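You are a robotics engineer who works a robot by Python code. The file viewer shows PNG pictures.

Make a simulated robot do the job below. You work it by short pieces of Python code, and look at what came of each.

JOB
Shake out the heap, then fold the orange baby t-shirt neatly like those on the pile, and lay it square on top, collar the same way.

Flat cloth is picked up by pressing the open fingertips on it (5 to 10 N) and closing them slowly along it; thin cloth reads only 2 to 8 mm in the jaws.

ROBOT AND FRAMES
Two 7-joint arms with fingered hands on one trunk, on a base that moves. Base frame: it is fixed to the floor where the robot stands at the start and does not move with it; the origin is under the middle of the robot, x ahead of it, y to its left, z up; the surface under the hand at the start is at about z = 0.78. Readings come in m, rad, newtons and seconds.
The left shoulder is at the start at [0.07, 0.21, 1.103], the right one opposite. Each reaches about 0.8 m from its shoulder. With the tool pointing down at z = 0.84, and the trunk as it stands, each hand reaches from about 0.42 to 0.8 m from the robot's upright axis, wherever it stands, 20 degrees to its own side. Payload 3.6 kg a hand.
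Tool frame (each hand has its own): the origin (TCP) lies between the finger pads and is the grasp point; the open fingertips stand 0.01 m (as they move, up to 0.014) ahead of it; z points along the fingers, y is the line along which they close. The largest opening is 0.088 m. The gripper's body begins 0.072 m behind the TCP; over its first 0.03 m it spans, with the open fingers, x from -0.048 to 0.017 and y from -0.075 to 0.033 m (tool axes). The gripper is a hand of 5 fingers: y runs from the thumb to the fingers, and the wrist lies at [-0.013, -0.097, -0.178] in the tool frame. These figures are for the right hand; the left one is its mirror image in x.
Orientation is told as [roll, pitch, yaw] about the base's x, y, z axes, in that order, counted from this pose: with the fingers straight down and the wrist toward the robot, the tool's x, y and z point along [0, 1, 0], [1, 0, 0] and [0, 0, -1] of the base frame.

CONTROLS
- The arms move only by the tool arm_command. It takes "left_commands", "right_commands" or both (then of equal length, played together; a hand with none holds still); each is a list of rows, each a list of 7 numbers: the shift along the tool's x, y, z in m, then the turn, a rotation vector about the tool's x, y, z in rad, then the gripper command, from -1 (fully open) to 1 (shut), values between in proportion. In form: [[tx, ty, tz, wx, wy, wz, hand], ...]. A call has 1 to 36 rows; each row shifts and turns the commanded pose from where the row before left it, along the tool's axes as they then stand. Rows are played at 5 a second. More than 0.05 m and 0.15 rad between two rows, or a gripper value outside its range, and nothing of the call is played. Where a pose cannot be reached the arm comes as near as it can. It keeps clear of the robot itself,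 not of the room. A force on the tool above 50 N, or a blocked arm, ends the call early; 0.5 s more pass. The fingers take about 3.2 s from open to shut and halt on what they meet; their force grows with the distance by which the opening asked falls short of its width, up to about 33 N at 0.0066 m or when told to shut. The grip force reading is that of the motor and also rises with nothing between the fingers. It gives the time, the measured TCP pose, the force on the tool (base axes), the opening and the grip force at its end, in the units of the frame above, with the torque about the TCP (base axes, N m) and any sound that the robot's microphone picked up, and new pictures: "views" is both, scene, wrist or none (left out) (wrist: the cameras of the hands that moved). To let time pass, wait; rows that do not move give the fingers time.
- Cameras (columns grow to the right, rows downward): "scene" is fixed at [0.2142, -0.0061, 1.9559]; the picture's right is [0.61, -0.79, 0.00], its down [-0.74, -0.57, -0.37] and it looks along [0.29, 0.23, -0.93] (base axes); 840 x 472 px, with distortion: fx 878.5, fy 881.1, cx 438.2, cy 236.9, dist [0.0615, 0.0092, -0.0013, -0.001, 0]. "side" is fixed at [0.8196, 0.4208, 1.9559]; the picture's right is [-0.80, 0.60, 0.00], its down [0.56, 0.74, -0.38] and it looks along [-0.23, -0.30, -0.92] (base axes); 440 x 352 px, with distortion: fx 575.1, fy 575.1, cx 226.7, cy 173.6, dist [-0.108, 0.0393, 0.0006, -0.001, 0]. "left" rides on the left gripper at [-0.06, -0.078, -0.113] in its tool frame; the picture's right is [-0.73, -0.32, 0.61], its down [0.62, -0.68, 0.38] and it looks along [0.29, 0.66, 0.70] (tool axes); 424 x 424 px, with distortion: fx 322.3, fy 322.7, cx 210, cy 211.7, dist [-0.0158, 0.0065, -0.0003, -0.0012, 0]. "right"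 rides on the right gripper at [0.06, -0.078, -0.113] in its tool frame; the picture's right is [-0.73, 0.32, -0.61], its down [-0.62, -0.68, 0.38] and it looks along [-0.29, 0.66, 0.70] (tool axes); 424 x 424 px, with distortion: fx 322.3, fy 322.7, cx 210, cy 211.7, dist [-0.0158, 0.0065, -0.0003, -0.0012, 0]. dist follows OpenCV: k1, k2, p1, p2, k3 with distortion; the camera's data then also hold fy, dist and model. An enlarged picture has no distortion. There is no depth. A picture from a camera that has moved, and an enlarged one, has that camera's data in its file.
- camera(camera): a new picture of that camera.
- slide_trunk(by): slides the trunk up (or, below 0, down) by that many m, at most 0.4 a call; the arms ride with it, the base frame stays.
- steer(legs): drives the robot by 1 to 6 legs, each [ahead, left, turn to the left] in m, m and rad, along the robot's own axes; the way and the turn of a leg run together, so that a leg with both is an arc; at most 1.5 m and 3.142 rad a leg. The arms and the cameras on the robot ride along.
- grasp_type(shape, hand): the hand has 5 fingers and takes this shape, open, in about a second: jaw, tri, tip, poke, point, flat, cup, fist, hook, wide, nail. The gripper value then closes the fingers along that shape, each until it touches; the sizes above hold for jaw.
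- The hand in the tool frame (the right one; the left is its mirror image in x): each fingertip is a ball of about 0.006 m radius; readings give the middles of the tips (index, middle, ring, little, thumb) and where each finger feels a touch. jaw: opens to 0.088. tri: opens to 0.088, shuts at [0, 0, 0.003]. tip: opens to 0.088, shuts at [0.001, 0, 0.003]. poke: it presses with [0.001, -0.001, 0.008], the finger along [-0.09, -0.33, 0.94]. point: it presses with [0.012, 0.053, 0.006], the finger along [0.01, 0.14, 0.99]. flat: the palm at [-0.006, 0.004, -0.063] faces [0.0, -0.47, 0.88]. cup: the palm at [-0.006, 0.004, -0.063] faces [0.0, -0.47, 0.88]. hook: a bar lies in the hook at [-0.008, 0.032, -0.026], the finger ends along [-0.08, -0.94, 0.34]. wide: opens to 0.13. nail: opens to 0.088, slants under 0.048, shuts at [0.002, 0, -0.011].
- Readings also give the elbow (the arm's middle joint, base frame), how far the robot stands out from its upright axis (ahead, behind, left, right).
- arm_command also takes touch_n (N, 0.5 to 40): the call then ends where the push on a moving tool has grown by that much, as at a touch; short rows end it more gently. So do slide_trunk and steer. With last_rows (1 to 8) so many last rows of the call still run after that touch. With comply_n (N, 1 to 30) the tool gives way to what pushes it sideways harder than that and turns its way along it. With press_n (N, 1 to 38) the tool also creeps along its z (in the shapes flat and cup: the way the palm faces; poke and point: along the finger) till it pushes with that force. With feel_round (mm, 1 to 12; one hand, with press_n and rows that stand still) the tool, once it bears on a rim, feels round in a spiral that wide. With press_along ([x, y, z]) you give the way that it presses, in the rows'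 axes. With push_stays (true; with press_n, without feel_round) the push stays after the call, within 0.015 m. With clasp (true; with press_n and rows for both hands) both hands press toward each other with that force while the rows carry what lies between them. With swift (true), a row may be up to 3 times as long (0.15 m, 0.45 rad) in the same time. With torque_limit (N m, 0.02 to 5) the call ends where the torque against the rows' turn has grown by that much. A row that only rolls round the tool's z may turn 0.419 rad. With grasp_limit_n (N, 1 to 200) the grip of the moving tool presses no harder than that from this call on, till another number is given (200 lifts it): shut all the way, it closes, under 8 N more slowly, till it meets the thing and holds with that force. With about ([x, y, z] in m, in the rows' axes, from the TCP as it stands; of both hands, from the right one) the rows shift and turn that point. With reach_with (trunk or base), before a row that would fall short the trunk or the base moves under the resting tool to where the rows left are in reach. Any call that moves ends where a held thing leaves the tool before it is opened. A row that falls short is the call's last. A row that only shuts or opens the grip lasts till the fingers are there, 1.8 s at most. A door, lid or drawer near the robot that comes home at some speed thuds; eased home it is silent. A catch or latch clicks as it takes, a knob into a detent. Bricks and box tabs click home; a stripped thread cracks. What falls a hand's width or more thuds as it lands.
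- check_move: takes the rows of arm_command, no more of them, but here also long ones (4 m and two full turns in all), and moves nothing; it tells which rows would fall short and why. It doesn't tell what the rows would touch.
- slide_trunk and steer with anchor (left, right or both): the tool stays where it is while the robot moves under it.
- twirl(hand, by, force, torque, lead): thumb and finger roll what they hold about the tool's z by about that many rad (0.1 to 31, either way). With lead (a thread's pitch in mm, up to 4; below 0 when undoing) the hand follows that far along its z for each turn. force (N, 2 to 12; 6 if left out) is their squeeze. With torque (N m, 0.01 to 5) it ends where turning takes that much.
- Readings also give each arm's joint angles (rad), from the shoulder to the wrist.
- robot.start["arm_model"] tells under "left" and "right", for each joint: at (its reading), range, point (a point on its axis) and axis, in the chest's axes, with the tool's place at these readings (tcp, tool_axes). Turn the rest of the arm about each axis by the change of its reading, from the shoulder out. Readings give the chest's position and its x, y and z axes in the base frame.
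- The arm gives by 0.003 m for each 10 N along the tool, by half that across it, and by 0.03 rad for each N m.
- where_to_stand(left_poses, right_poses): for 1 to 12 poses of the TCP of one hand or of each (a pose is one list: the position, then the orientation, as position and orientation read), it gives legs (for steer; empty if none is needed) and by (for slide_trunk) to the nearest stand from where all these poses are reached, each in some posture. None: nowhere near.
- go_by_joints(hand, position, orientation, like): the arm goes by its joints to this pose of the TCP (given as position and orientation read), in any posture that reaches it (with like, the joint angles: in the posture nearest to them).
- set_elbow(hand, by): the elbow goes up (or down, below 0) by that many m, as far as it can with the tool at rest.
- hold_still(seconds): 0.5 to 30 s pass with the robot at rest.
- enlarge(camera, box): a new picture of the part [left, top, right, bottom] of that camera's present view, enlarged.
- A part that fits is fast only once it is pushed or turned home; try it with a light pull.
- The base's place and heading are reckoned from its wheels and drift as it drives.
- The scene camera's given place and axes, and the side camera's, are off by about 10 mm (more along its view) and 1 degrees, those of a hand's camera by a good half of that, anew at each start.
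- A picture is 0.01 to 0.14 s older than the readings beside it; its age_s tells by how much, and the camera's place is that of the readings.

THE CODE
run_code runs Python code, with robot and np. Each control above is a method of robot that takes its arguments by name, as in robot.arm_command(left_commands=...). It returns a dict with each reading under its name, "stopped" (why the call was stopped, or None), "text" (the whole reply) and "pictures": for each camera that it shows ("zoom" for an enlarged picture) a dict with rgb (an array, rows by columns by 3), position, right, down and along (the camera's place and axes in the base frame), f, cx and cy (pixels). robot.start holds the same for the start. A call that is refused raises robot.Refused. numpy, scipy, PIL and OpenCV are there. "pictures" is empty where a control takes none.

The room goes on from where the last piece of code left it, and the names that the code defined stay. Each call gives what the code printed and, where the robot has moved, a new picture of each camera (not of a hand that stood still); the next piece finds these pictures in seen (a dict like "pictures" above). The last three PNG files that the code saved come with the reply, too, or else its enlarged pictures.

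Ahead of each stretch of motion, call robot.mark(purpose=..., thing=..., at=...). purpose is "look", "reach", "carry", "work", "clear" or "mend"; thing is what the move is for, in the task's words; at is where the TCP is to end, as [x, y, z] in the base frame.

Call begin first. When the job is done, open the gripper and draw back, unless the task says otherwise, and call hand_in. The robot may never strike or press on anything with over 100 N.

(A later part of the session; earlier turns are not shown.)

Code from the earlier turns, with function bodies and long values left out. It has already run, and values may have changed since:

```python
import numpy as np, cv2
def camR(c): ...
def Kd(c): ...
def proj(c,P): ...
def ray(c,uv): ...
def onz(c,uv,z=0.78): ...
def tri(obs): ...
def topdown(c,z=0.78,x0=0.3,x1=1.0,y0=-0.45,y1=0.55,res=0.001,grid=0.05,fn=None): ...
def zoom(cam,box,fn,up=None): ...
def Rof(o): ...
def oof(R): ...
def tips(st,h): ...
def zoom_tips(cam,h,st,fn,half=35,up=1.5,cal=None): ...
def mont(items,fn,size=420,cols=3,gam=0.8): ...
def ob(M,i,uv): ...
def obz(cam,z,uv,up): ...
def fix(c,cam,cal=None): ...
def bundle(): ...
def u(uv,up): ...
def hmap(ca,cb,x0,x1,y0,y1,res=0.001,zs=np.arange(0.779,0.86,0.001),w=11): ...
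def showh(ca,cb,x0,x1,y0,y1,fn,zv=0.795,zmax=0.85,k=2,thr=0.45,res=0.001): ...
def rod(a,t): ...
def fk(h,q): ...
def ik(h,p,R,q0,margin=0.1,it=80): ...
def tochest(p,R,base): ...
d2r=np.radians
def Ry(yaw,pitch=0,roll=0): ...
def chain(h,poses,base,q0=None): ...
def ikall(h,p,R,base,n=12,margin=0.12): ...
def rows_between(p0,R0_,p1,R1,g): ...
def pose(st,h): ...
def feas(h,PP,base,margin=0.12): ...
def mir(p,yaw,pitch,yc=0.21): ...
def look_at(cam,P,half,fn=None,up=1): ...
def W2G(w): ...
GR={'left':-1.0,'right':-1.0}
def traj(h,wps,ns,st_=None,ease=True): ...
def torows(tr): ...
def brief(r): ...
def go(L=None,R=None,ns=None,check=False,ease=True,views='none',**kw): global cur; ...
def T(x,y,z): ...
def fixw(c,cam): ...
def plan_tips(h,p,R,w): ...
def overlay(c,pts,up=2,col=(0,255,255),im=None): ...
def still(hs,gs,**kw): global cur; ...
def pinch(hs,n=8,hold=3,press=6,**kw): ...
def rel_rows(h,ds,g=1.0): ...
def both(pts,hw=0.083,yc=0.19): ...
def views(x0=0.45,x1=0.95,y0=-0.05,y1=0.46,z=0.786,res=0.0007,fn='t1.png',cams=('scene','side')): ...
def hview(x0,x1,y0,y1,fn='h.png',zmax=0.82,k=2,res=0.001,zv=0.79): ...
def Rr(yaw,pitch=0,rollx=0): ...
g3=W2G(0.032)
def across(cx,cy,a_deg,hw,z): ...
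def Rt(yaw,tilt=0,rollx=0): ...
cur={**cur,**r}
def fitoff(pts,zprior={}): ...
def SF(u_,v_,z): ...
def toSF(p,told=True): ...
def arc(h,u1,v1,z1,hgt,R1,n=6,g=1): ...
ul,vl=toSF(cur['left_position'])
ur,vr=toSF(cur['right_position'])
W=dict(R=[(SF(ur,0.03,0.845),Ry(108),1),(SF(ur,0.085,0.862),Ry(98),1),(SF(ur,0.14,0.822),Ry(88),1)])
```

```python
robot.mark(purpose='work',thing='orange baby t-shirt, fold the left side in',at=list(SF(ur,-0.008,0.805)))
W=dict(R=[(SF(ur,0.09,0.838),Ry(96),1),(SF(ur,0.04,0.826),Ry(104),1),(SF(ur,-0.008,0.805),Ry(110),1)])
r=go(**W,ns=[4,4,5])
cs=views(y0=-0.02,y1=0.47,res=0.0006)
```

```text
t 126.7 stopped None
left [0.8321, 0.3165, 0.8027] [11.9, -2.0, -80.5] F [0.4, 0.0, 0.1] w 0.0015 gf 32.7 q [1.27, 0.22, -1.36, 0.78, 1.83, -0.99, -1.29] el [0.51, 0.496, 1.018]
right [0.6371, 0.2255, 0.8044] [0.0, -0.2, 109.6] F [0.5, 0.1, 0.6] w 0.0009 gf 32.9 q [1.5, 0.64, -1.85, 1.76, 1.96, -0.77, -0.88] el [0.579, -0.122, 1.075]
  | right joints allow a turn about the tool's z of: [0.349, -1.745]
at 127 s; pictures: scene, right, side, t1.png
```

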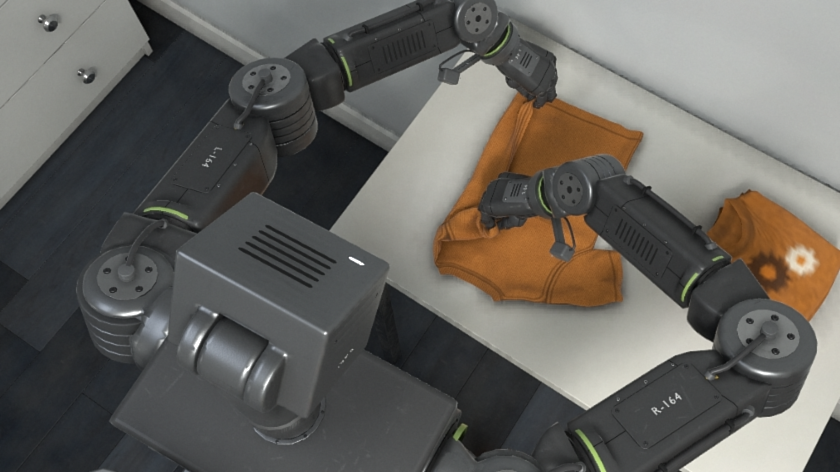

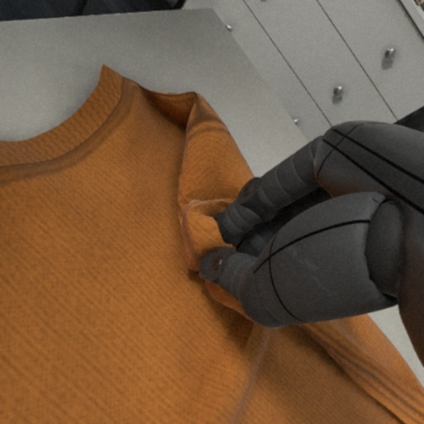

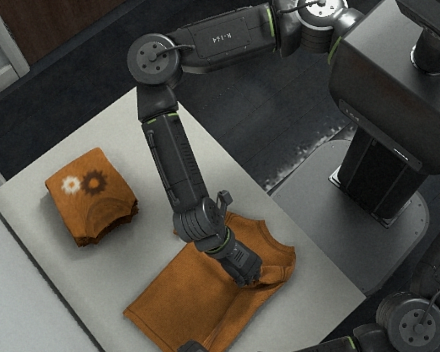

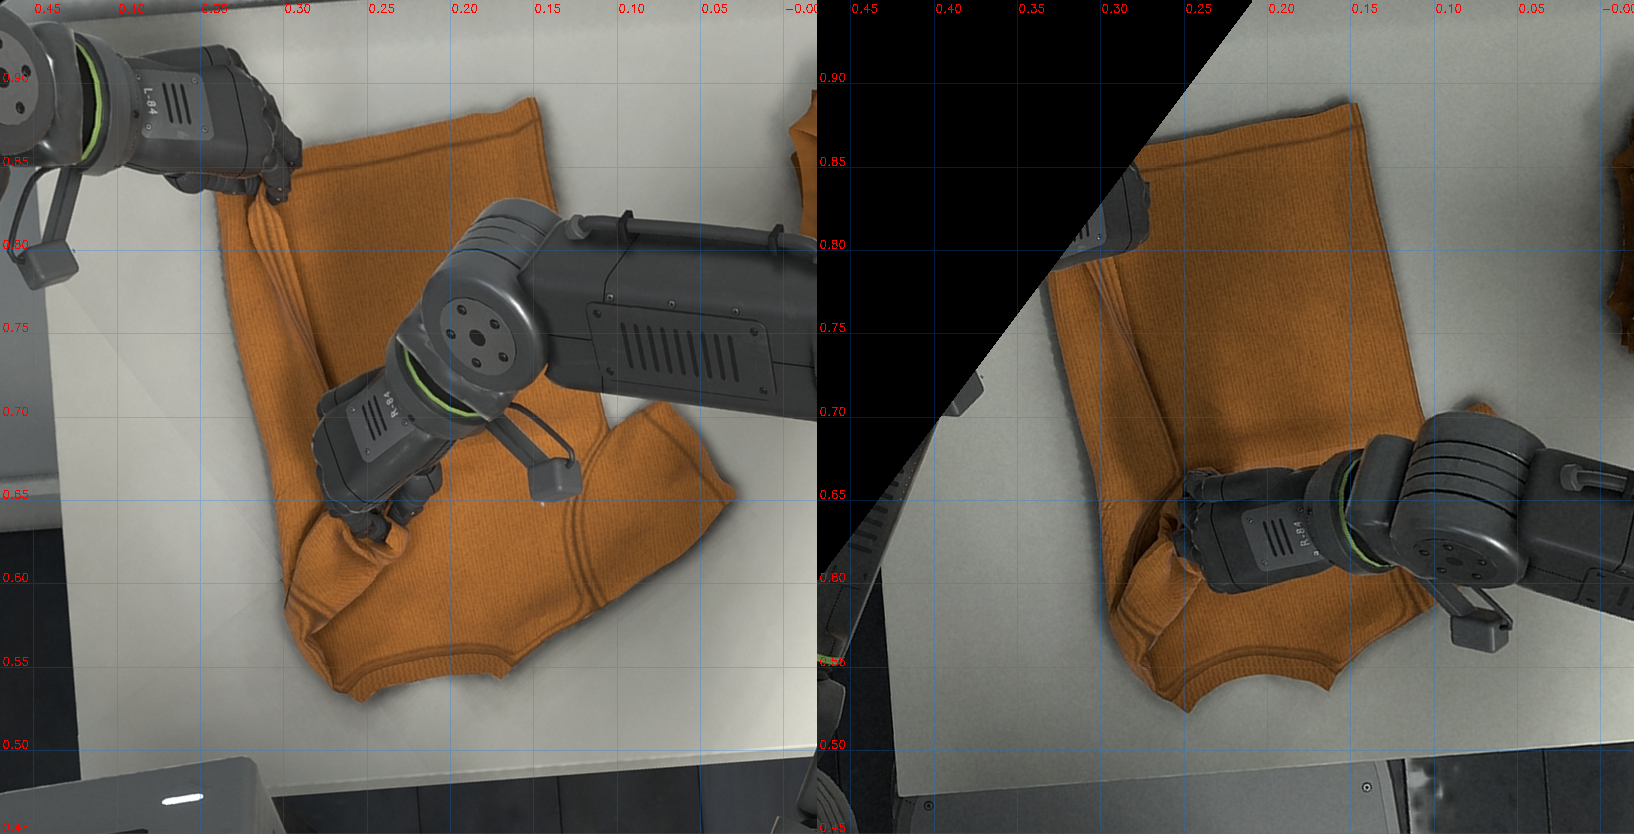

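```python
robot.mark(purpose='clear',thing='orange baby t-shirt, left fold',at=list(SF(0.17,0.0,0.86)))
ul,vl=toSF(cur['left_position']); ur,vr=toSF(cur['right_position'])
RLc=pose(cur,'left')[1]; RRc=pose(cur,'right')[1]
W=dict(L=[(SF(ul,vl-0.002,0.803),RLc,W2G(0.012)),(SF(ul,vl-0.014,0.803),RLc,g3),(SF(ul,vl-0.034,0.806),RLc,g3),(SF(ul-0.01,vl-0.04,0.86),RLc,g3)],
       R=[(SF(ur,vr-0.002,0.805),RRc,W2G(0.012)),(SF(ur,vr-0.014,0.805),RRc,g3),(SF(ur,vr-0.034,0.808),RRc,g3),(SF(ur+0.01,vr-0.06,0.865),Ry(105),g3)])
go(**W,ns=[4,4,3,4],check=True)
r=go(**W,ns=[4,4,3,4])
cs=views(y0=-0.02,y1=0.47,res=0.0006)
```

```text
left max step [0.018 0.   ]
right max step [0.02  0.027]
every row is in reach
left fingertips at the last pose, as now bent (base frame): [[0.824, 0.265, 0.855], [0.836, 0.269, 0.859], [0.851, 0.278, 0.865], [0.862, 0.278, 0.877], [0.828, 0.272, 0.862]]
right fingertips at the last pose, as now bent (base frame): [[0.65, 0.175, 0.862], [0.665, 0.177, 0.863], [0.68, 0.177, 0.865], [0.691, 0.182, 0.875], [0.656, 0.171, 0.866]]
t 131.5 stopped None
left [0.8288, 0.2749, 0.8598] [11.9, -2.0, -80.5] F [0.1, -0.4, 0.0] w 0.0324 gf 0.1 q [1.37, 0.2, -1.4, 0.9, 1.81, -1.0, -1.1] el [0.518, 0.493, 1.048]
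right [0.6571, 0.1684, 0.8649] [-0.2, 0.0, 105.1] F [0.5, 0.0, -0.7] w 0.0315 gf 0.1 q [1.61, 0.83, -1.8, 1.84, 2.03, -0.89, -0.88] el [0.553, -0.173, 1.1041]
  | left joints allow a turn about the tool's z of: [0.349, -0.524]
  | right joints allow a turn about the tool's z of: [3.665, -1.396]
at 131 s; pictures: scene, right, left, side, t1.png
```

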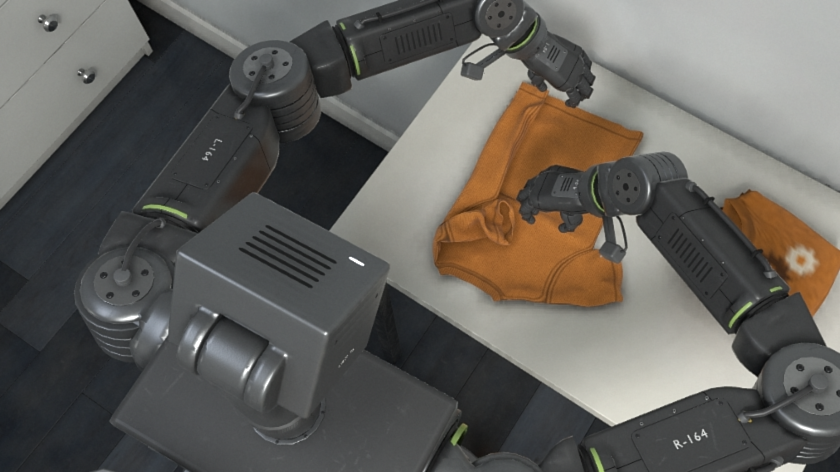

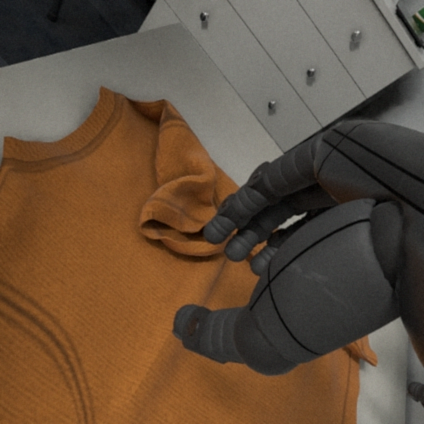

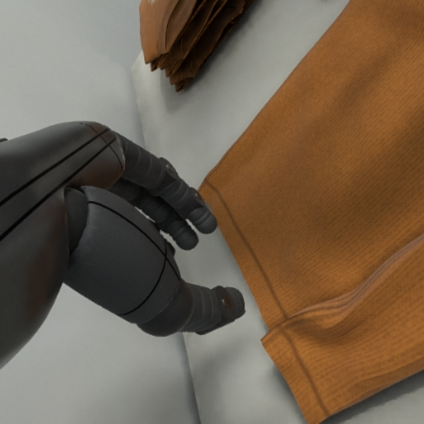

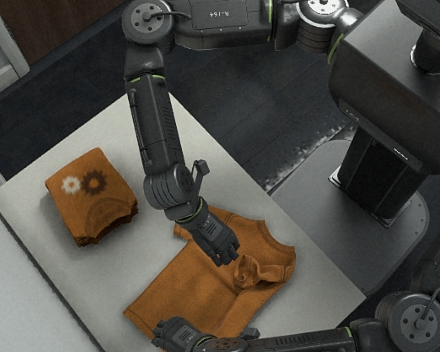

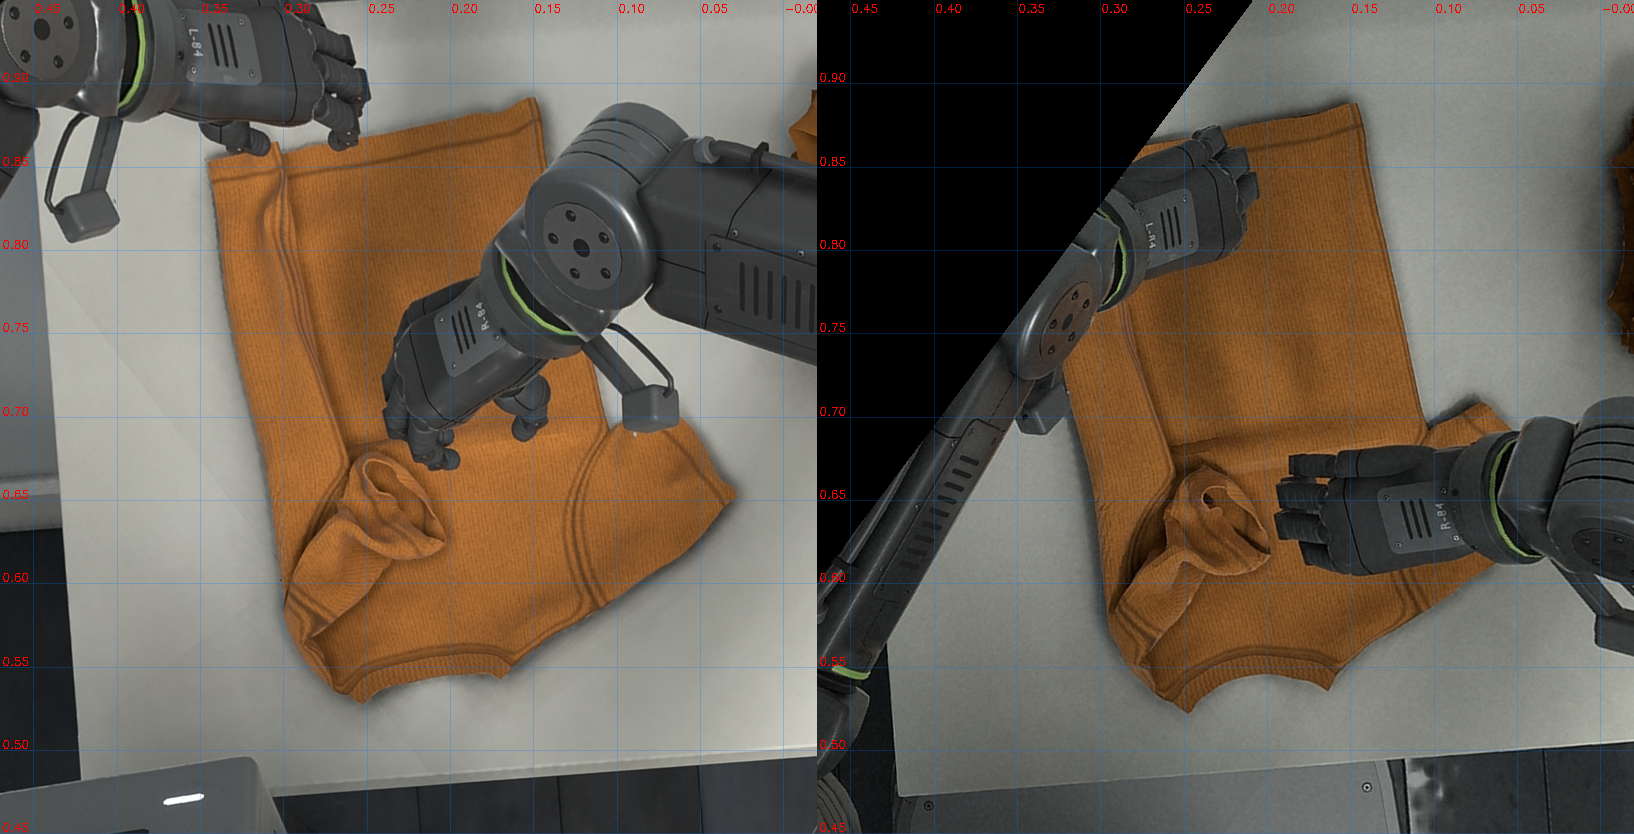

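```python
M=mont([('scene',(478,228),48),('side',(262,270),34),('right',(180,180),90)],'m1.png',size=560,cols=3,gam=0.9)
H,Q=hview(0.52,0.70,0.17,0.33,k=3,res=0.001,zmax=0.83)
```

```text
at 131 s; pictures: m1.png, h.png
```

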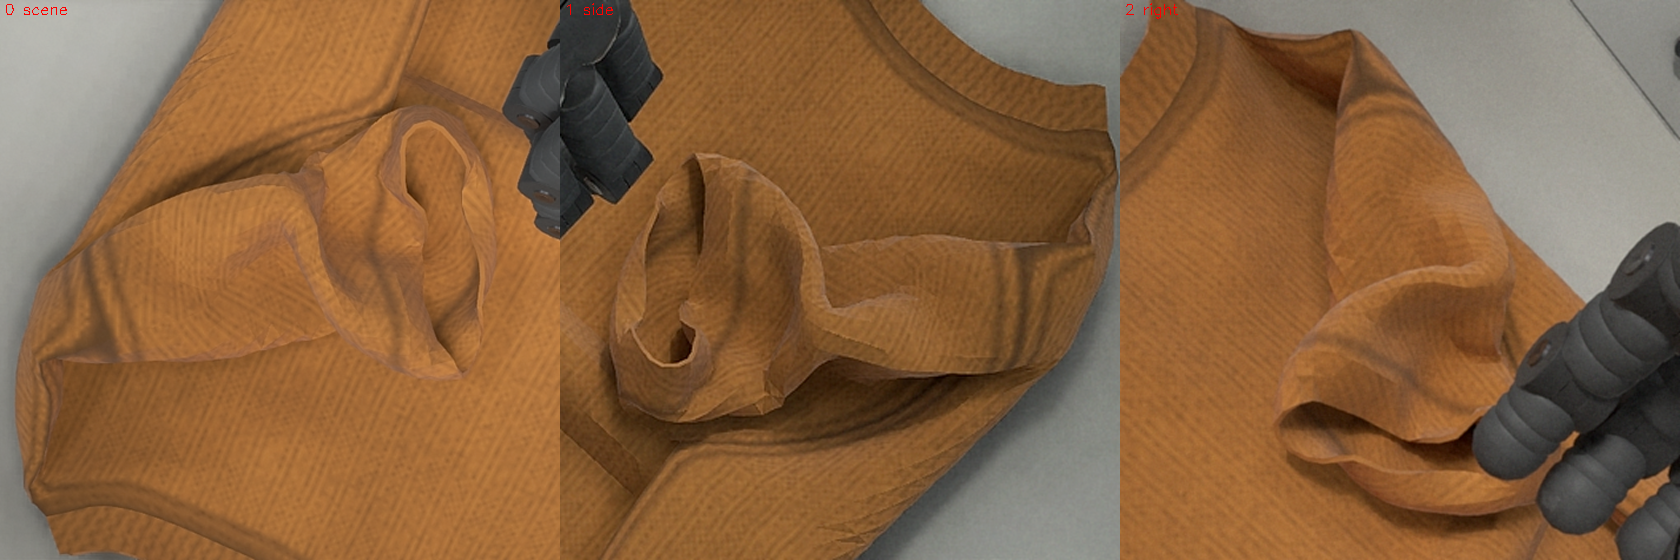

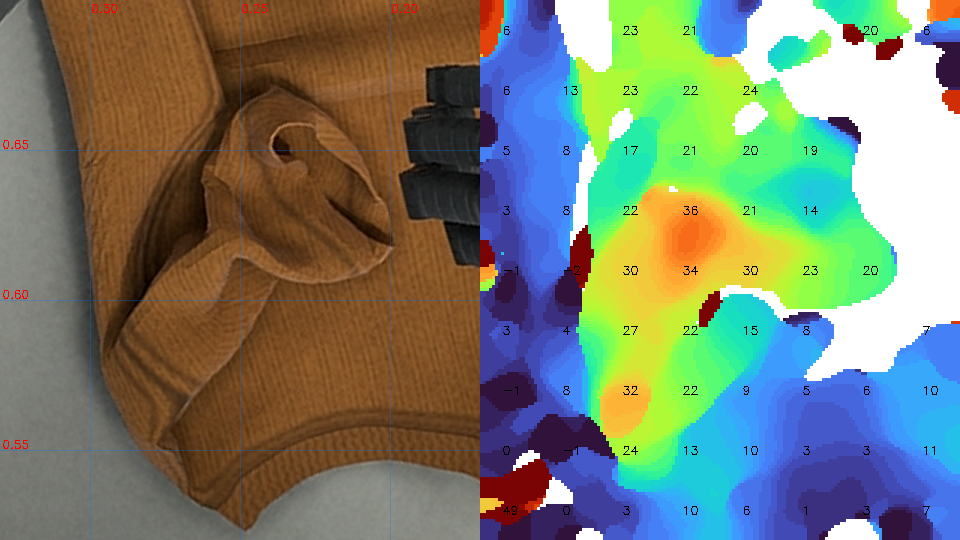

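```python
p=T(0.617,0.208,0.802)
robot.mark(purpose='mend',thing='orange baby t-shirt, smooth the left sleeve',at=list(T(0.612,0.178,0.805)))
W=dict(L=[(T(0.80,0.30,0.875),Rt(-80,8),g3),(T(0.76,0.33,0.89),Rt(-80,4),g3)],R=[(p+[0.003,-0.002,0.035],Ry(100),g3),(p,Ry(100),g3)])
r=go(R=W['R'],ns=[5,4])
r=still(['right'],{'right':list(np.linspace(g3,1,7)[1:])+[1]*2})
```

```text
t 133.7 stopped None
left [0.8288, 0.2752, 0.8598] [11.9, -2.0, -80.5] F [0.3, -0.3, 0.2] w 0.0324 gf 0.2 q [1.38, 0.2, -1.4, 0.9, 1.81, -1.0, -1.1] el [0.518, 0.493, 1.048]
right [0.617, 0.2122, 0.8018] [0.2, 0.1, 100.0] F [0.2, 0.3, 1.2] w 0.0315 gf 0.0 q [1.55, 0.72, -1.94, 1.93, 1.76, -0.63, -0.56] el [0.57, -0.144, 1.087]
  | right joints allow a turn about the tool's z of: [0.175, -2.443]
t 135.9 stopped stopped in row 5 (right hand): the held thing left the tool; the commanded pose is now the measured one
left [0.8288, 0.2752, 0.8598] [11.9, -2.0, -80.5] F [0.2, -0.7, 0.0] w 0.0324 gf 0.1 q [1.38, 0.2, -1.4, 0.9, 1.81, -1.0, -1.1] el [0.518, 0.493, 1.048]
right [0.6168, 0.2122, 0.8019] [0.2, 0.1, 100.0] F [0.5, 0.3, 1.1] w 0.0033 gf 0.1 q [1.55, 0.72, -1.94, 1.93, 1.76, -0.63, -0.56] el [0.57, -0.144, 1.087]
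  | right joints allow a turn about the tool's z of: [0.175, -2.443]
  | stopped in row 5 (right hand): the held thing left the tool; the commanded pose is now the measured one
at 136 s; pictures: scene, right, side
```

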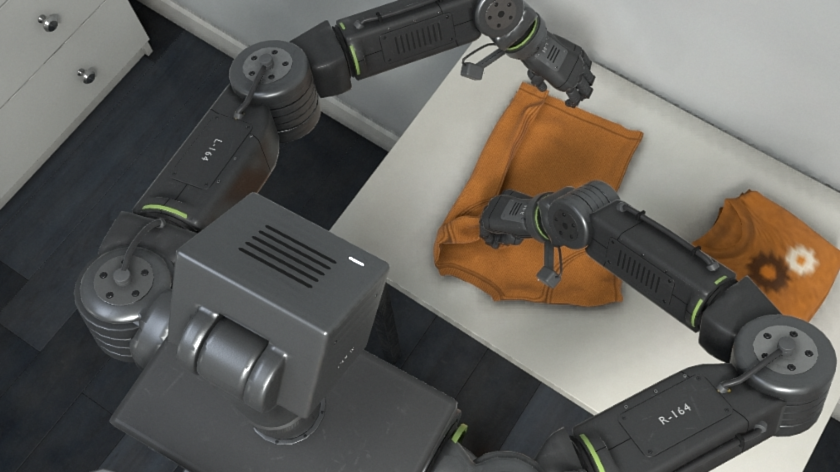

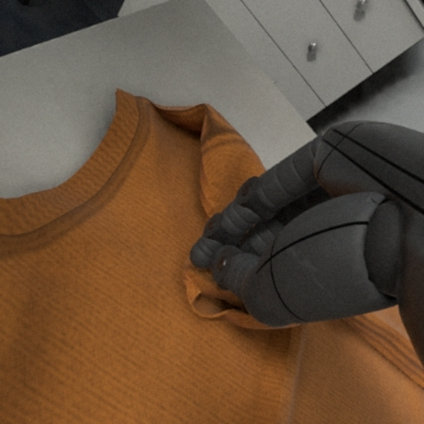

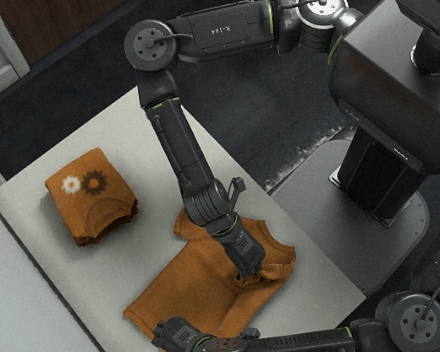

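```python
GR['right']=W2G(0.004)
M=mont([('scene',(478,228),48),('side',(258,270),34),('right',(215,235),100)],'m1.png',size=560,cols=3,gam=0.8)
print(cur['right_fingertips'])
```

```text
[[0.0058, 0.0054, 0.0024], [-0.0096, 0.0045, 0.0015], [-0.0225, 0.0081, 0.0002], [-0.0364, 0.0099, -0.0097], [-0.0003, 0.0078, -0.0036]]
at 136 s; pictures: m1.png
```

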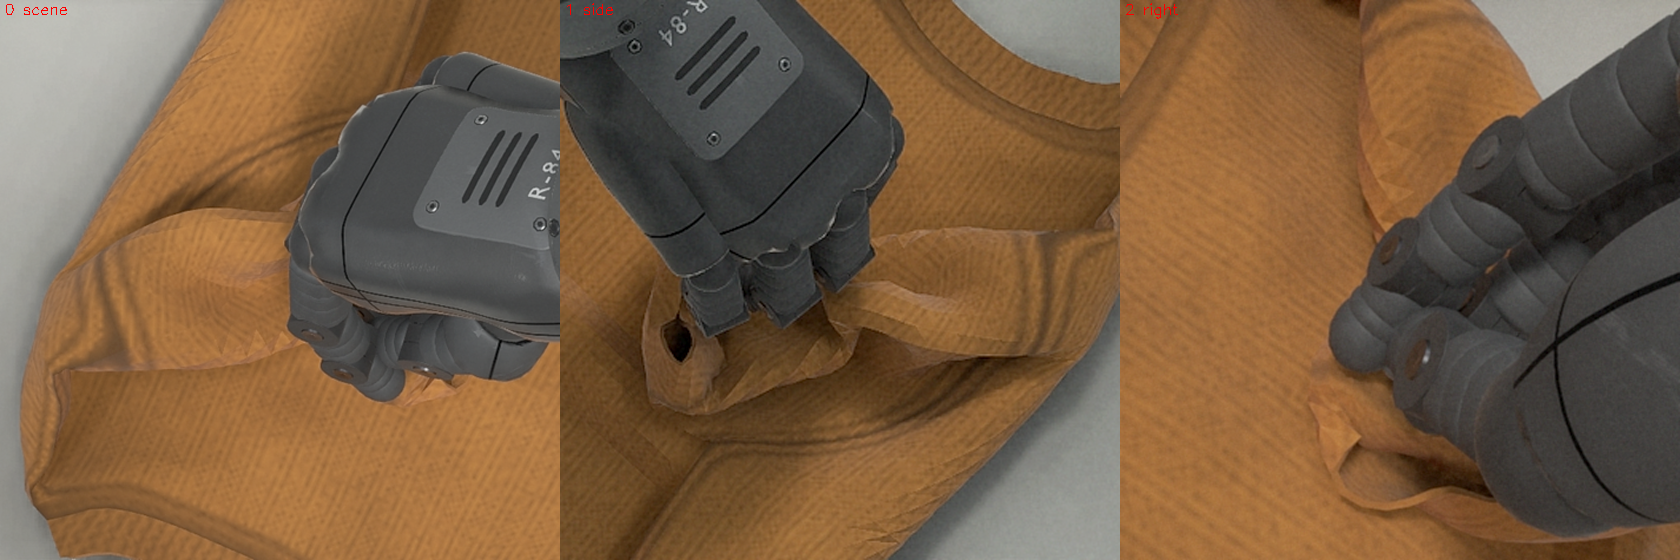

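```python
cr=fixw(robot.camera(camera='right')['pictures']['right'],'right'); print(onz(cr,[[184,270],[188,305],[200,316],[250,328]],0.793))
p=T(0.623,0.196,0.7945); g36=W2G(0.036)
robot.mark(purpose='mend',thing='orange baby t-shirt, smooth the left sleeve',at=list(p))
r=go(R=[(T(0.619,0.204,0.815),Ry(100),W2G(0.016)),(T(0.623,0.196,0.815),Ry(100),g36),(p,Ry(100),g36)],ns=[3,4,4])
```

```text
[[0.60722377 0.20402831 0.793     ]
 [0.61781224 0.19320121 0.793     ]
 [0.62519059 0.19360181 0.793     ]
 [0.65061577 0.20819088 0.793     ]]
t 138.5 stopped None
left [0.8287, 0.275, 0.8599] [11.9, -2.0, -80.5] F [0.3, -0.1, 0.1] w 0.0324 gf 0.0 q [1.38, 0.2, -1.4, 0.9, 1.81, -1.0, -1.1] el [0.518, 0.493, 1.048]
right [0.623, 0.2, 0.7953] [0.2, 0.0, 100.0] F [0.5, -0.3, 1.8] w 0.036 gf 0.1 q [1.52, 0.75, -1.92, 1.91, 1.78, -0.65, -0.62] el [0.565, -0.153, 1.08]
  | right joints allow a turn about the tool's z of: [0.175, -2.618]
at 139 s; pictures: scene, right, side
```

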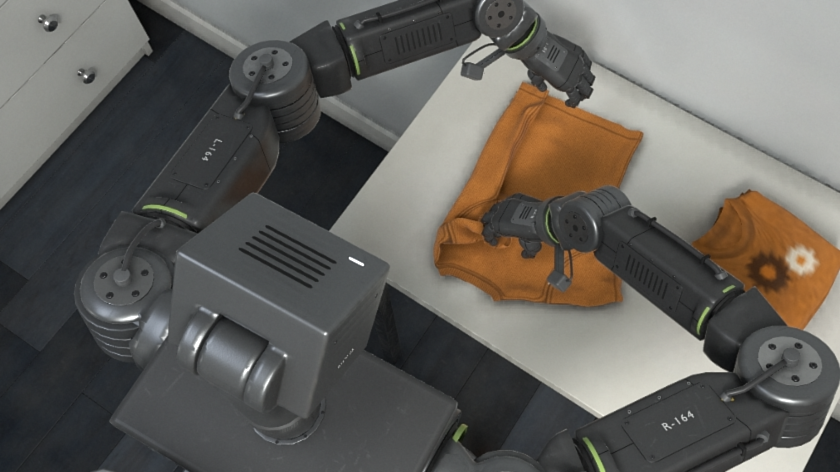

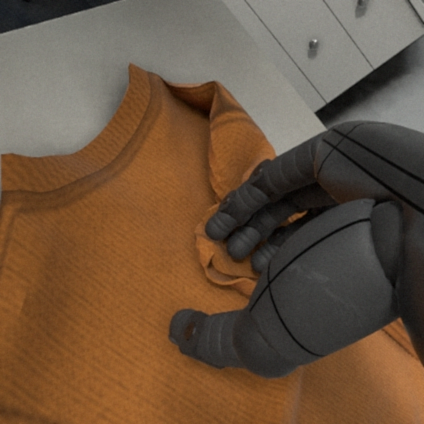

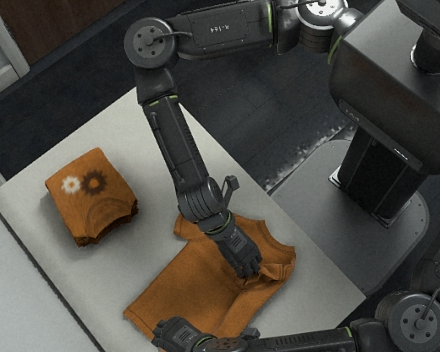

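```python
r=go(R=[(p+[0,0,-0.001],Ry(100),W2G(0.028)),(p+[0,0,-0.001],Ry(100),1),(p+[0,0,-0.001],Ry(100),1)],ns=[2,6,2]); print(r['right_fingertips'])
```

```text
t 141.2 stopped None
left [0.8288, 0.2751, 0.8598] [11.9, -2.0, -80.5] F [0.0, -0.2, -0.1] w 0.0324 gf 0.1 q [1.38, 0.2, -1.4, 0.9, 1.81, -1.0, -1.1] el [0.518, 0.493, 1.048]
right [0.6227, 0.2005, 0.7928] [-0.2, -0.2, 100.0] F [-0.2, 0.2, 0.9] w 0.0024 gf 33.0 q [1.51, 0.75, -1.93, 1.91, 1.77, -0.63, -0.63] el [0.564, -0.153, 1.079]
  | right joints allow a turn about the tool's z of: [0.175, -2.618]
[[0.0049, -0.0035, -0.0015], [-0.0103, 0.0049, 0.0011], [-0.0237, 0.0032, 0.0019], [-0.0367, 0.0047, -0.0102], [-0.0008, 0.0175, -0.0099]]
at 141 s; pictures: scene, right, side
```

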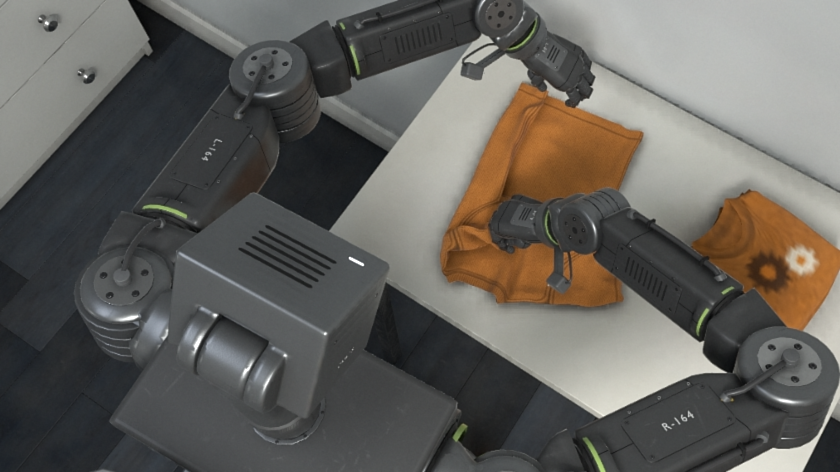

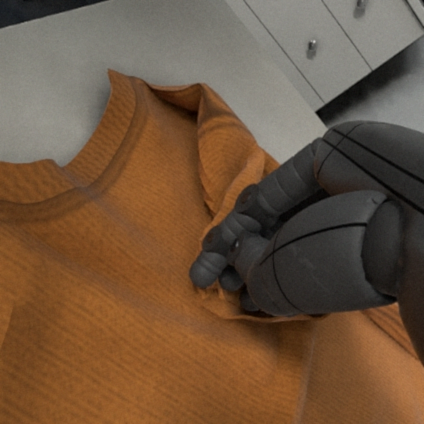

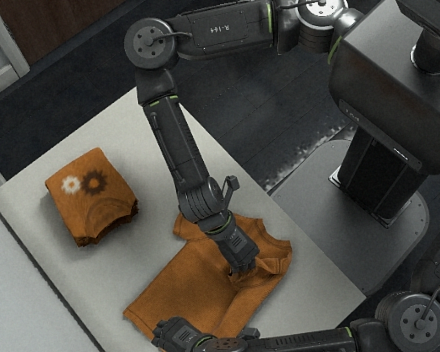

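```python
cs=views(y0=-0.02,y1=0.47,res=0.0006)
M=mont([('scene',(485,240),60),('side',(255,262),42),('right',(215,235),110)],'m1.png',size=560,cols=3,gam=0.8)
```

```text
at 141 s; pictures: t1.png, m1.png
```

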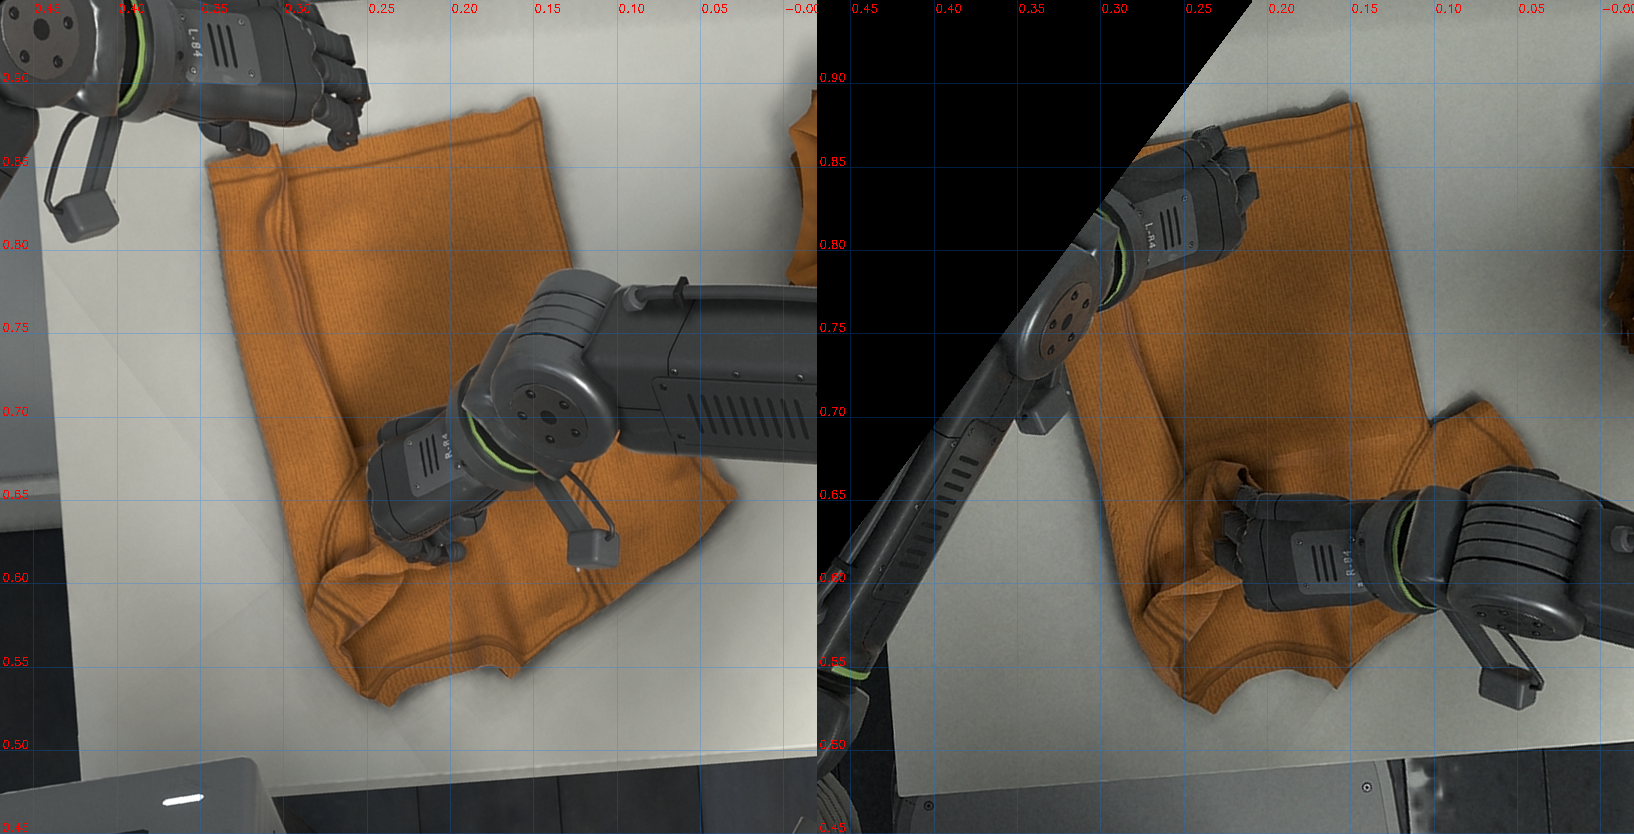

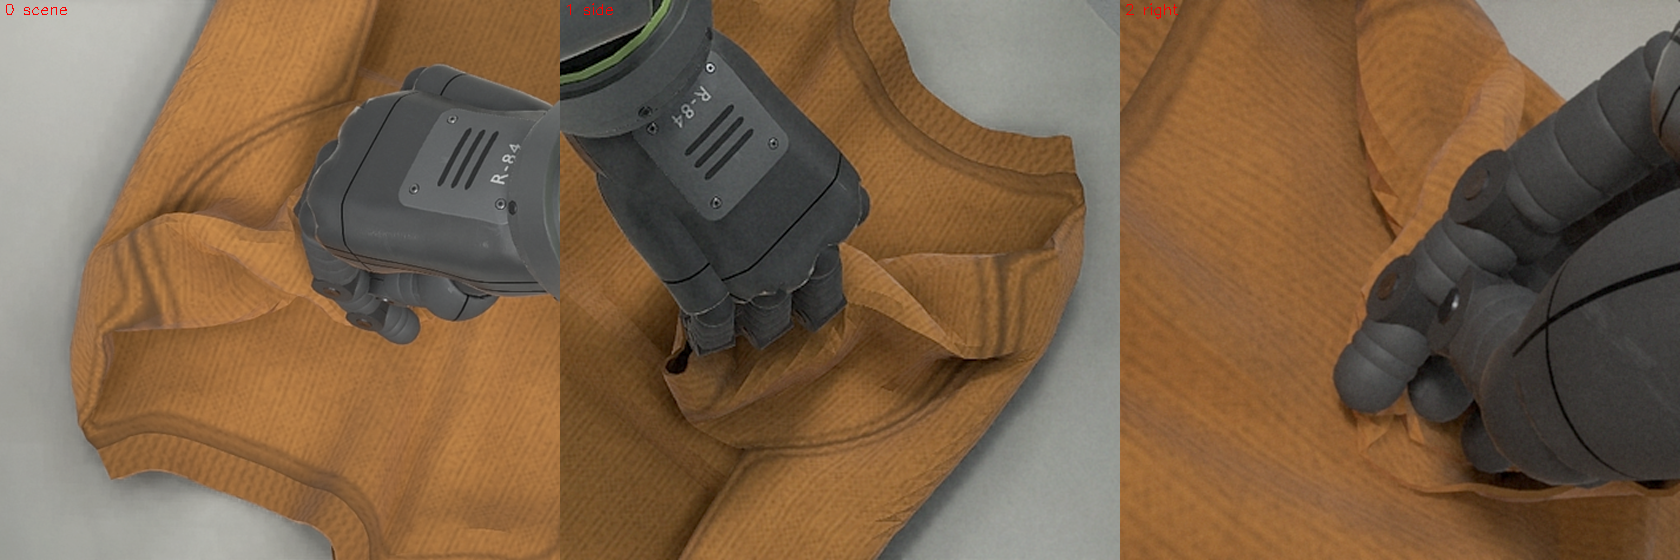

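```python
p0=np.array(cur['right_position']); Rc=pose(cur,'right')[1]
robot.mark(purpose='mend',thing='orange baby t-shirt, slide the left shoulder back',at=list(p0+[-0.002,0.015,0]))
r=go(R=[(p0,Rc,1),(p0+[-0.002,0.015,0],Rc,1)],ns=[2,5],press_n=3)
p0=np.array(cur['right_position'])
robot.mark(purpose='clear',thing='orange baby t-shirt',at=list(T(0.70,0.13,0.88)))
r=go(R=[(p0+[0,0,0.04],Rc,W2G(0.004)),(T(0.70,0.13,0.88),Rt(98,5),g3)],ns=[4,6])
cs=views(y0=-0.02,y1=0.47,res=0.0006)
```

```text
t 143.3 stopped None
left [0.8287, 0.275, 0.8599] [11.9, -2.0, -80.5] F [0.0, -0.1, -0.1] w 0.0324 gf 0.0 q [1.37, 0.2, -1.4, 0.9, 1.81, -1.0, -1.1] el [0.518, 0.493, 1.047]
right [0.6214, 0.2155, 0.7907] [-0.2, -0.2, 100.0] F [0.3, -0.2, 1.9] w 0.0024 gf 33.3 q [1.51, 0.71, -1.92, 1.9, 1.74, -0.62, -0.58] el [0.571, -0.14, 1.077]
  | right joints allow a turn about the tool's z of: [0.175, -2.618]
t 145.8 stopped None
left [0.8289, 0.2749, 0.8599] [11.9, -2.0, -80.5] F [0.6, -0.2, 0.4] w 0.0324 gf 0.1 q [1.37, 0.2, -1.4, 0.9, 1.81, -1.0, -1.1] el [0.518, 0.493, 1.048]
right [0.6987, 0.1341, 0.88] [-4.9, 0.7, 98.0] F [-0.4, 0.2, 0.3] w 0.033 gf 0.1 q [1.63, 0.92, -1.78, 1.81, 1.98, -0.88, -0.87] el [0.538, -0.195, 1.11]
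  | right joints allow a turn about the tool's z of: [3.491, -1.396]
at 146 s; pictures: scene, right, side, t1.png
```

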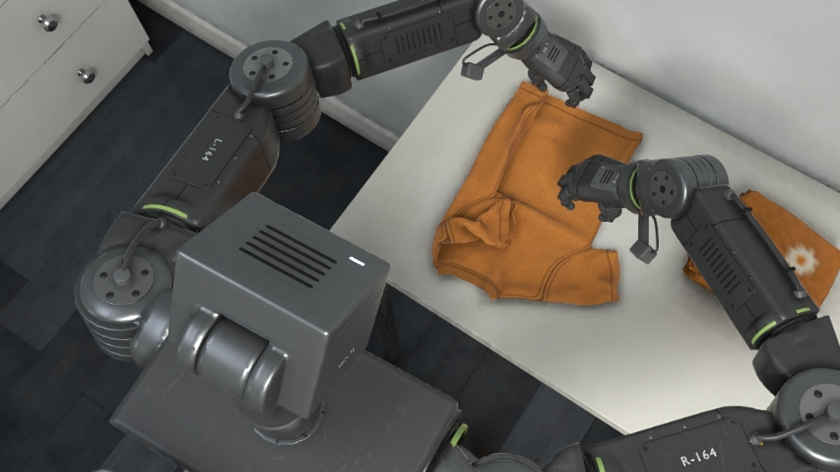

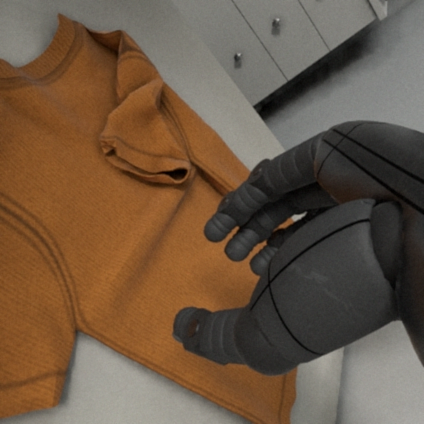

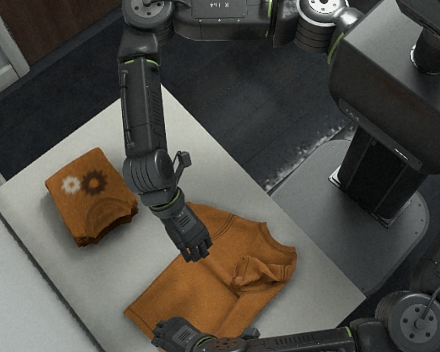

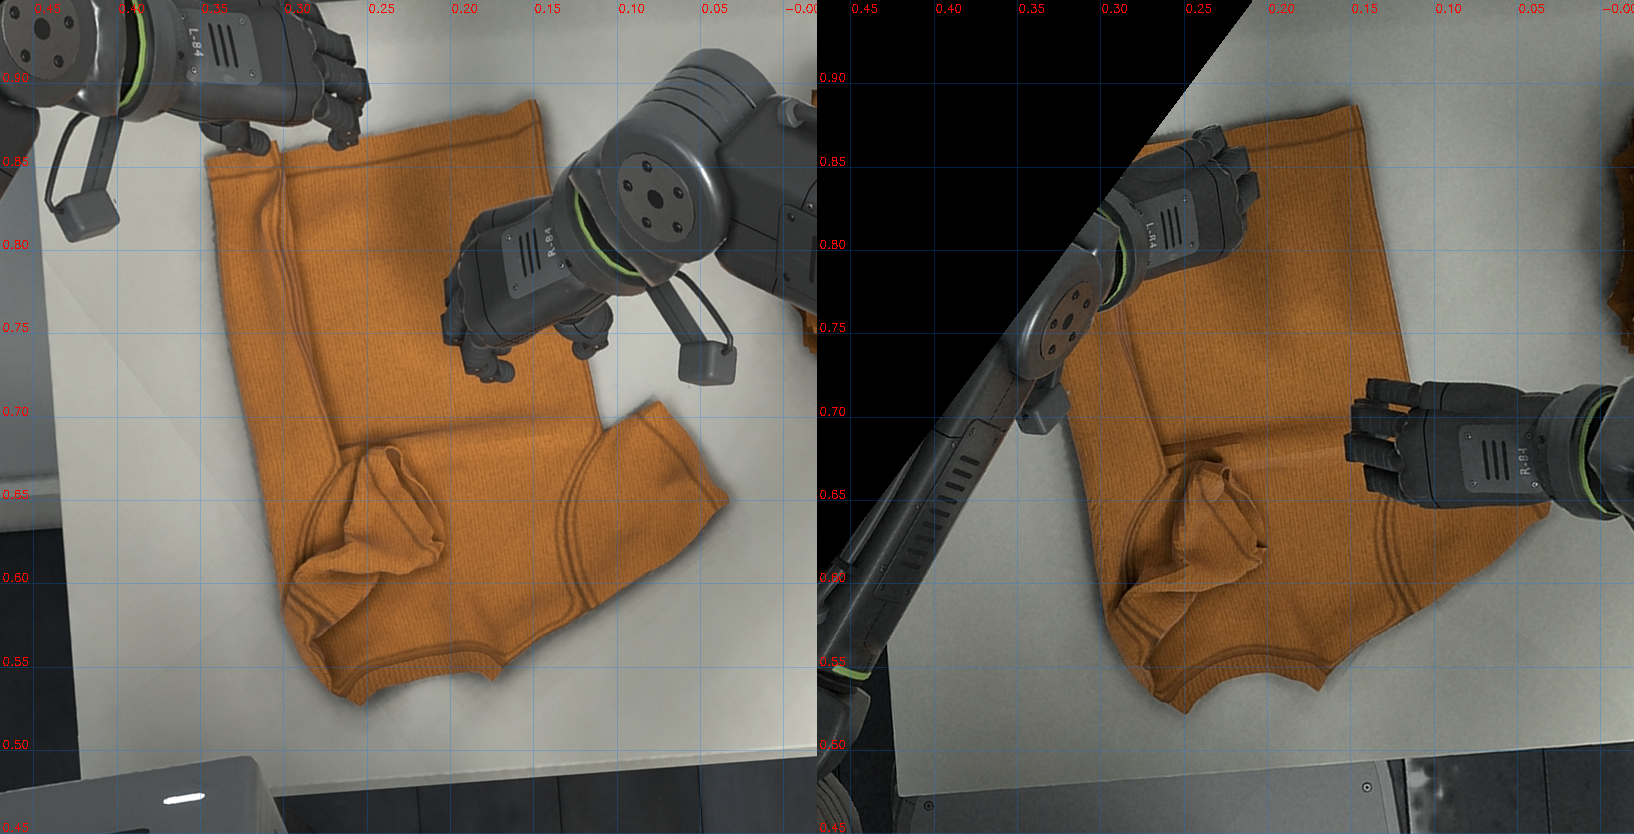

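```python
O=np.array([0.668,0.240]); AX=d2r(10)
pl=T(0.660,0.048,0.794); pr=T(0.868,0.1505,0.795); RR=Rt(98,10)
W=dict(L=[(T(0.70,0.27,0.89),Rt(-70,3),g3),(pl+[-0.003,0.008,0.045],Ry(-56),g3),(pl,Ry(-56),g3)],
       R=[(T(0.82,0.125,0.865),RR,g3),(pr+[0,-0.002,0.03],RR,g3),(pr,RR,g3)])
go(**W,ns=[6,9,5],check=True)
```

```text
left max step [0.036 0.048]
right max step [0.025 0.02 ]
every row is in reach
left fingertips at the last pose, as now bent (base frame): [[0.668, 0.031, 0.791], [0.679, 0.039, 0.791], [0.691, 0.046, 0.794], [0.703, 0.053, 0.804], [0.647, 0.072, 0.792]]
right fingertips at the last pose, as now bent (base frame): [[0.862, 0.176, 0.791], [0.875, 0.178, 0.794], [0.889, 0.18, 0.799], [0.899, 0.184, 0.811], [0.874, 0.132, 0.794]]
at 146 s; pictures: scene, side
```

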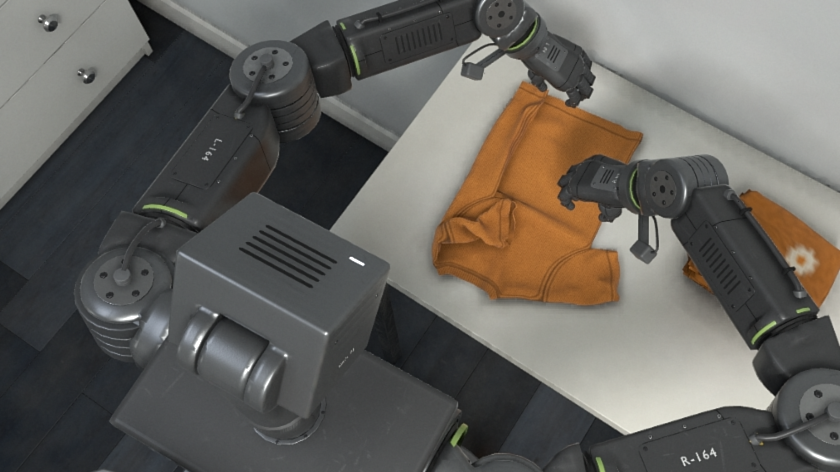

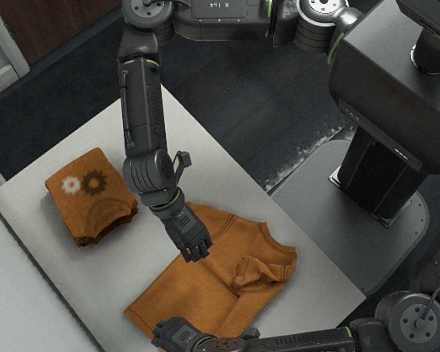

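```python
robot.mark(purpose='reach',thing='orange baby t-shirt, right cuff and hem corner',at=list(pl))
r=go(**W,ns=[6,9,5])
r=still(['left','right'],{h:[GR[h]]*4 for h in GR},press_n=6)
```

```text
t 151.0 stopped None
left [0.6593, 0.0523, 0.794] [0.0, 0.2, -55.9] F [-0.2, -0.4, 0.3] w 0.0324 gf 0.0 q [1.22, -0.04, -1.59, 1.44, 0.96, -0.92, 0.45] el [0.516, 0.415, 0.998]
right [0.8691, 0.1546, 0.7957] [-9.9, 1.6, 98.1] F [0.1, 0.1, 0.5] w 0.0336 gf 0.1 q [1.37, 0.38, -1.61, 0.69, 2.15, -1.06, -1.52] el [0.595, -0.043, 1.042]
  | left joints allow a turn about the tool's z of: [1.222, -1.222]
  | right joints allow a turn about the tool's z of: [0.698, -0.175]
t 152.4 stopped None
left [0.6594, 0.052, 0.7909] [0.0, 0.4, -55.9] F [-0.4, -0.7, 8.1] w 0.0318 gf 0.0 q [1.22, -0.05, -1.59, 1.42, 0.96, -0.92, 0.44] el [0.515, 0.413, 0.997]
right [0.869, 0.155, 0.7929] [-9.9, 1.5, 98.1] F [-0.1, 0.5, 4.7] w 0.0321 gf 0.1 q [1.36, 0.37, -1.6, 0.66, 2.15, -1.06, -1.54] el [0.595, -0.039, 1.04]
  | left joints allow a turn about the tool's z of: [1.222, -1.222]
  | right joints allow a turn about the tool's z of: [0.698, 0.0]
at 152 s; pictures: scene, right, left, side
```

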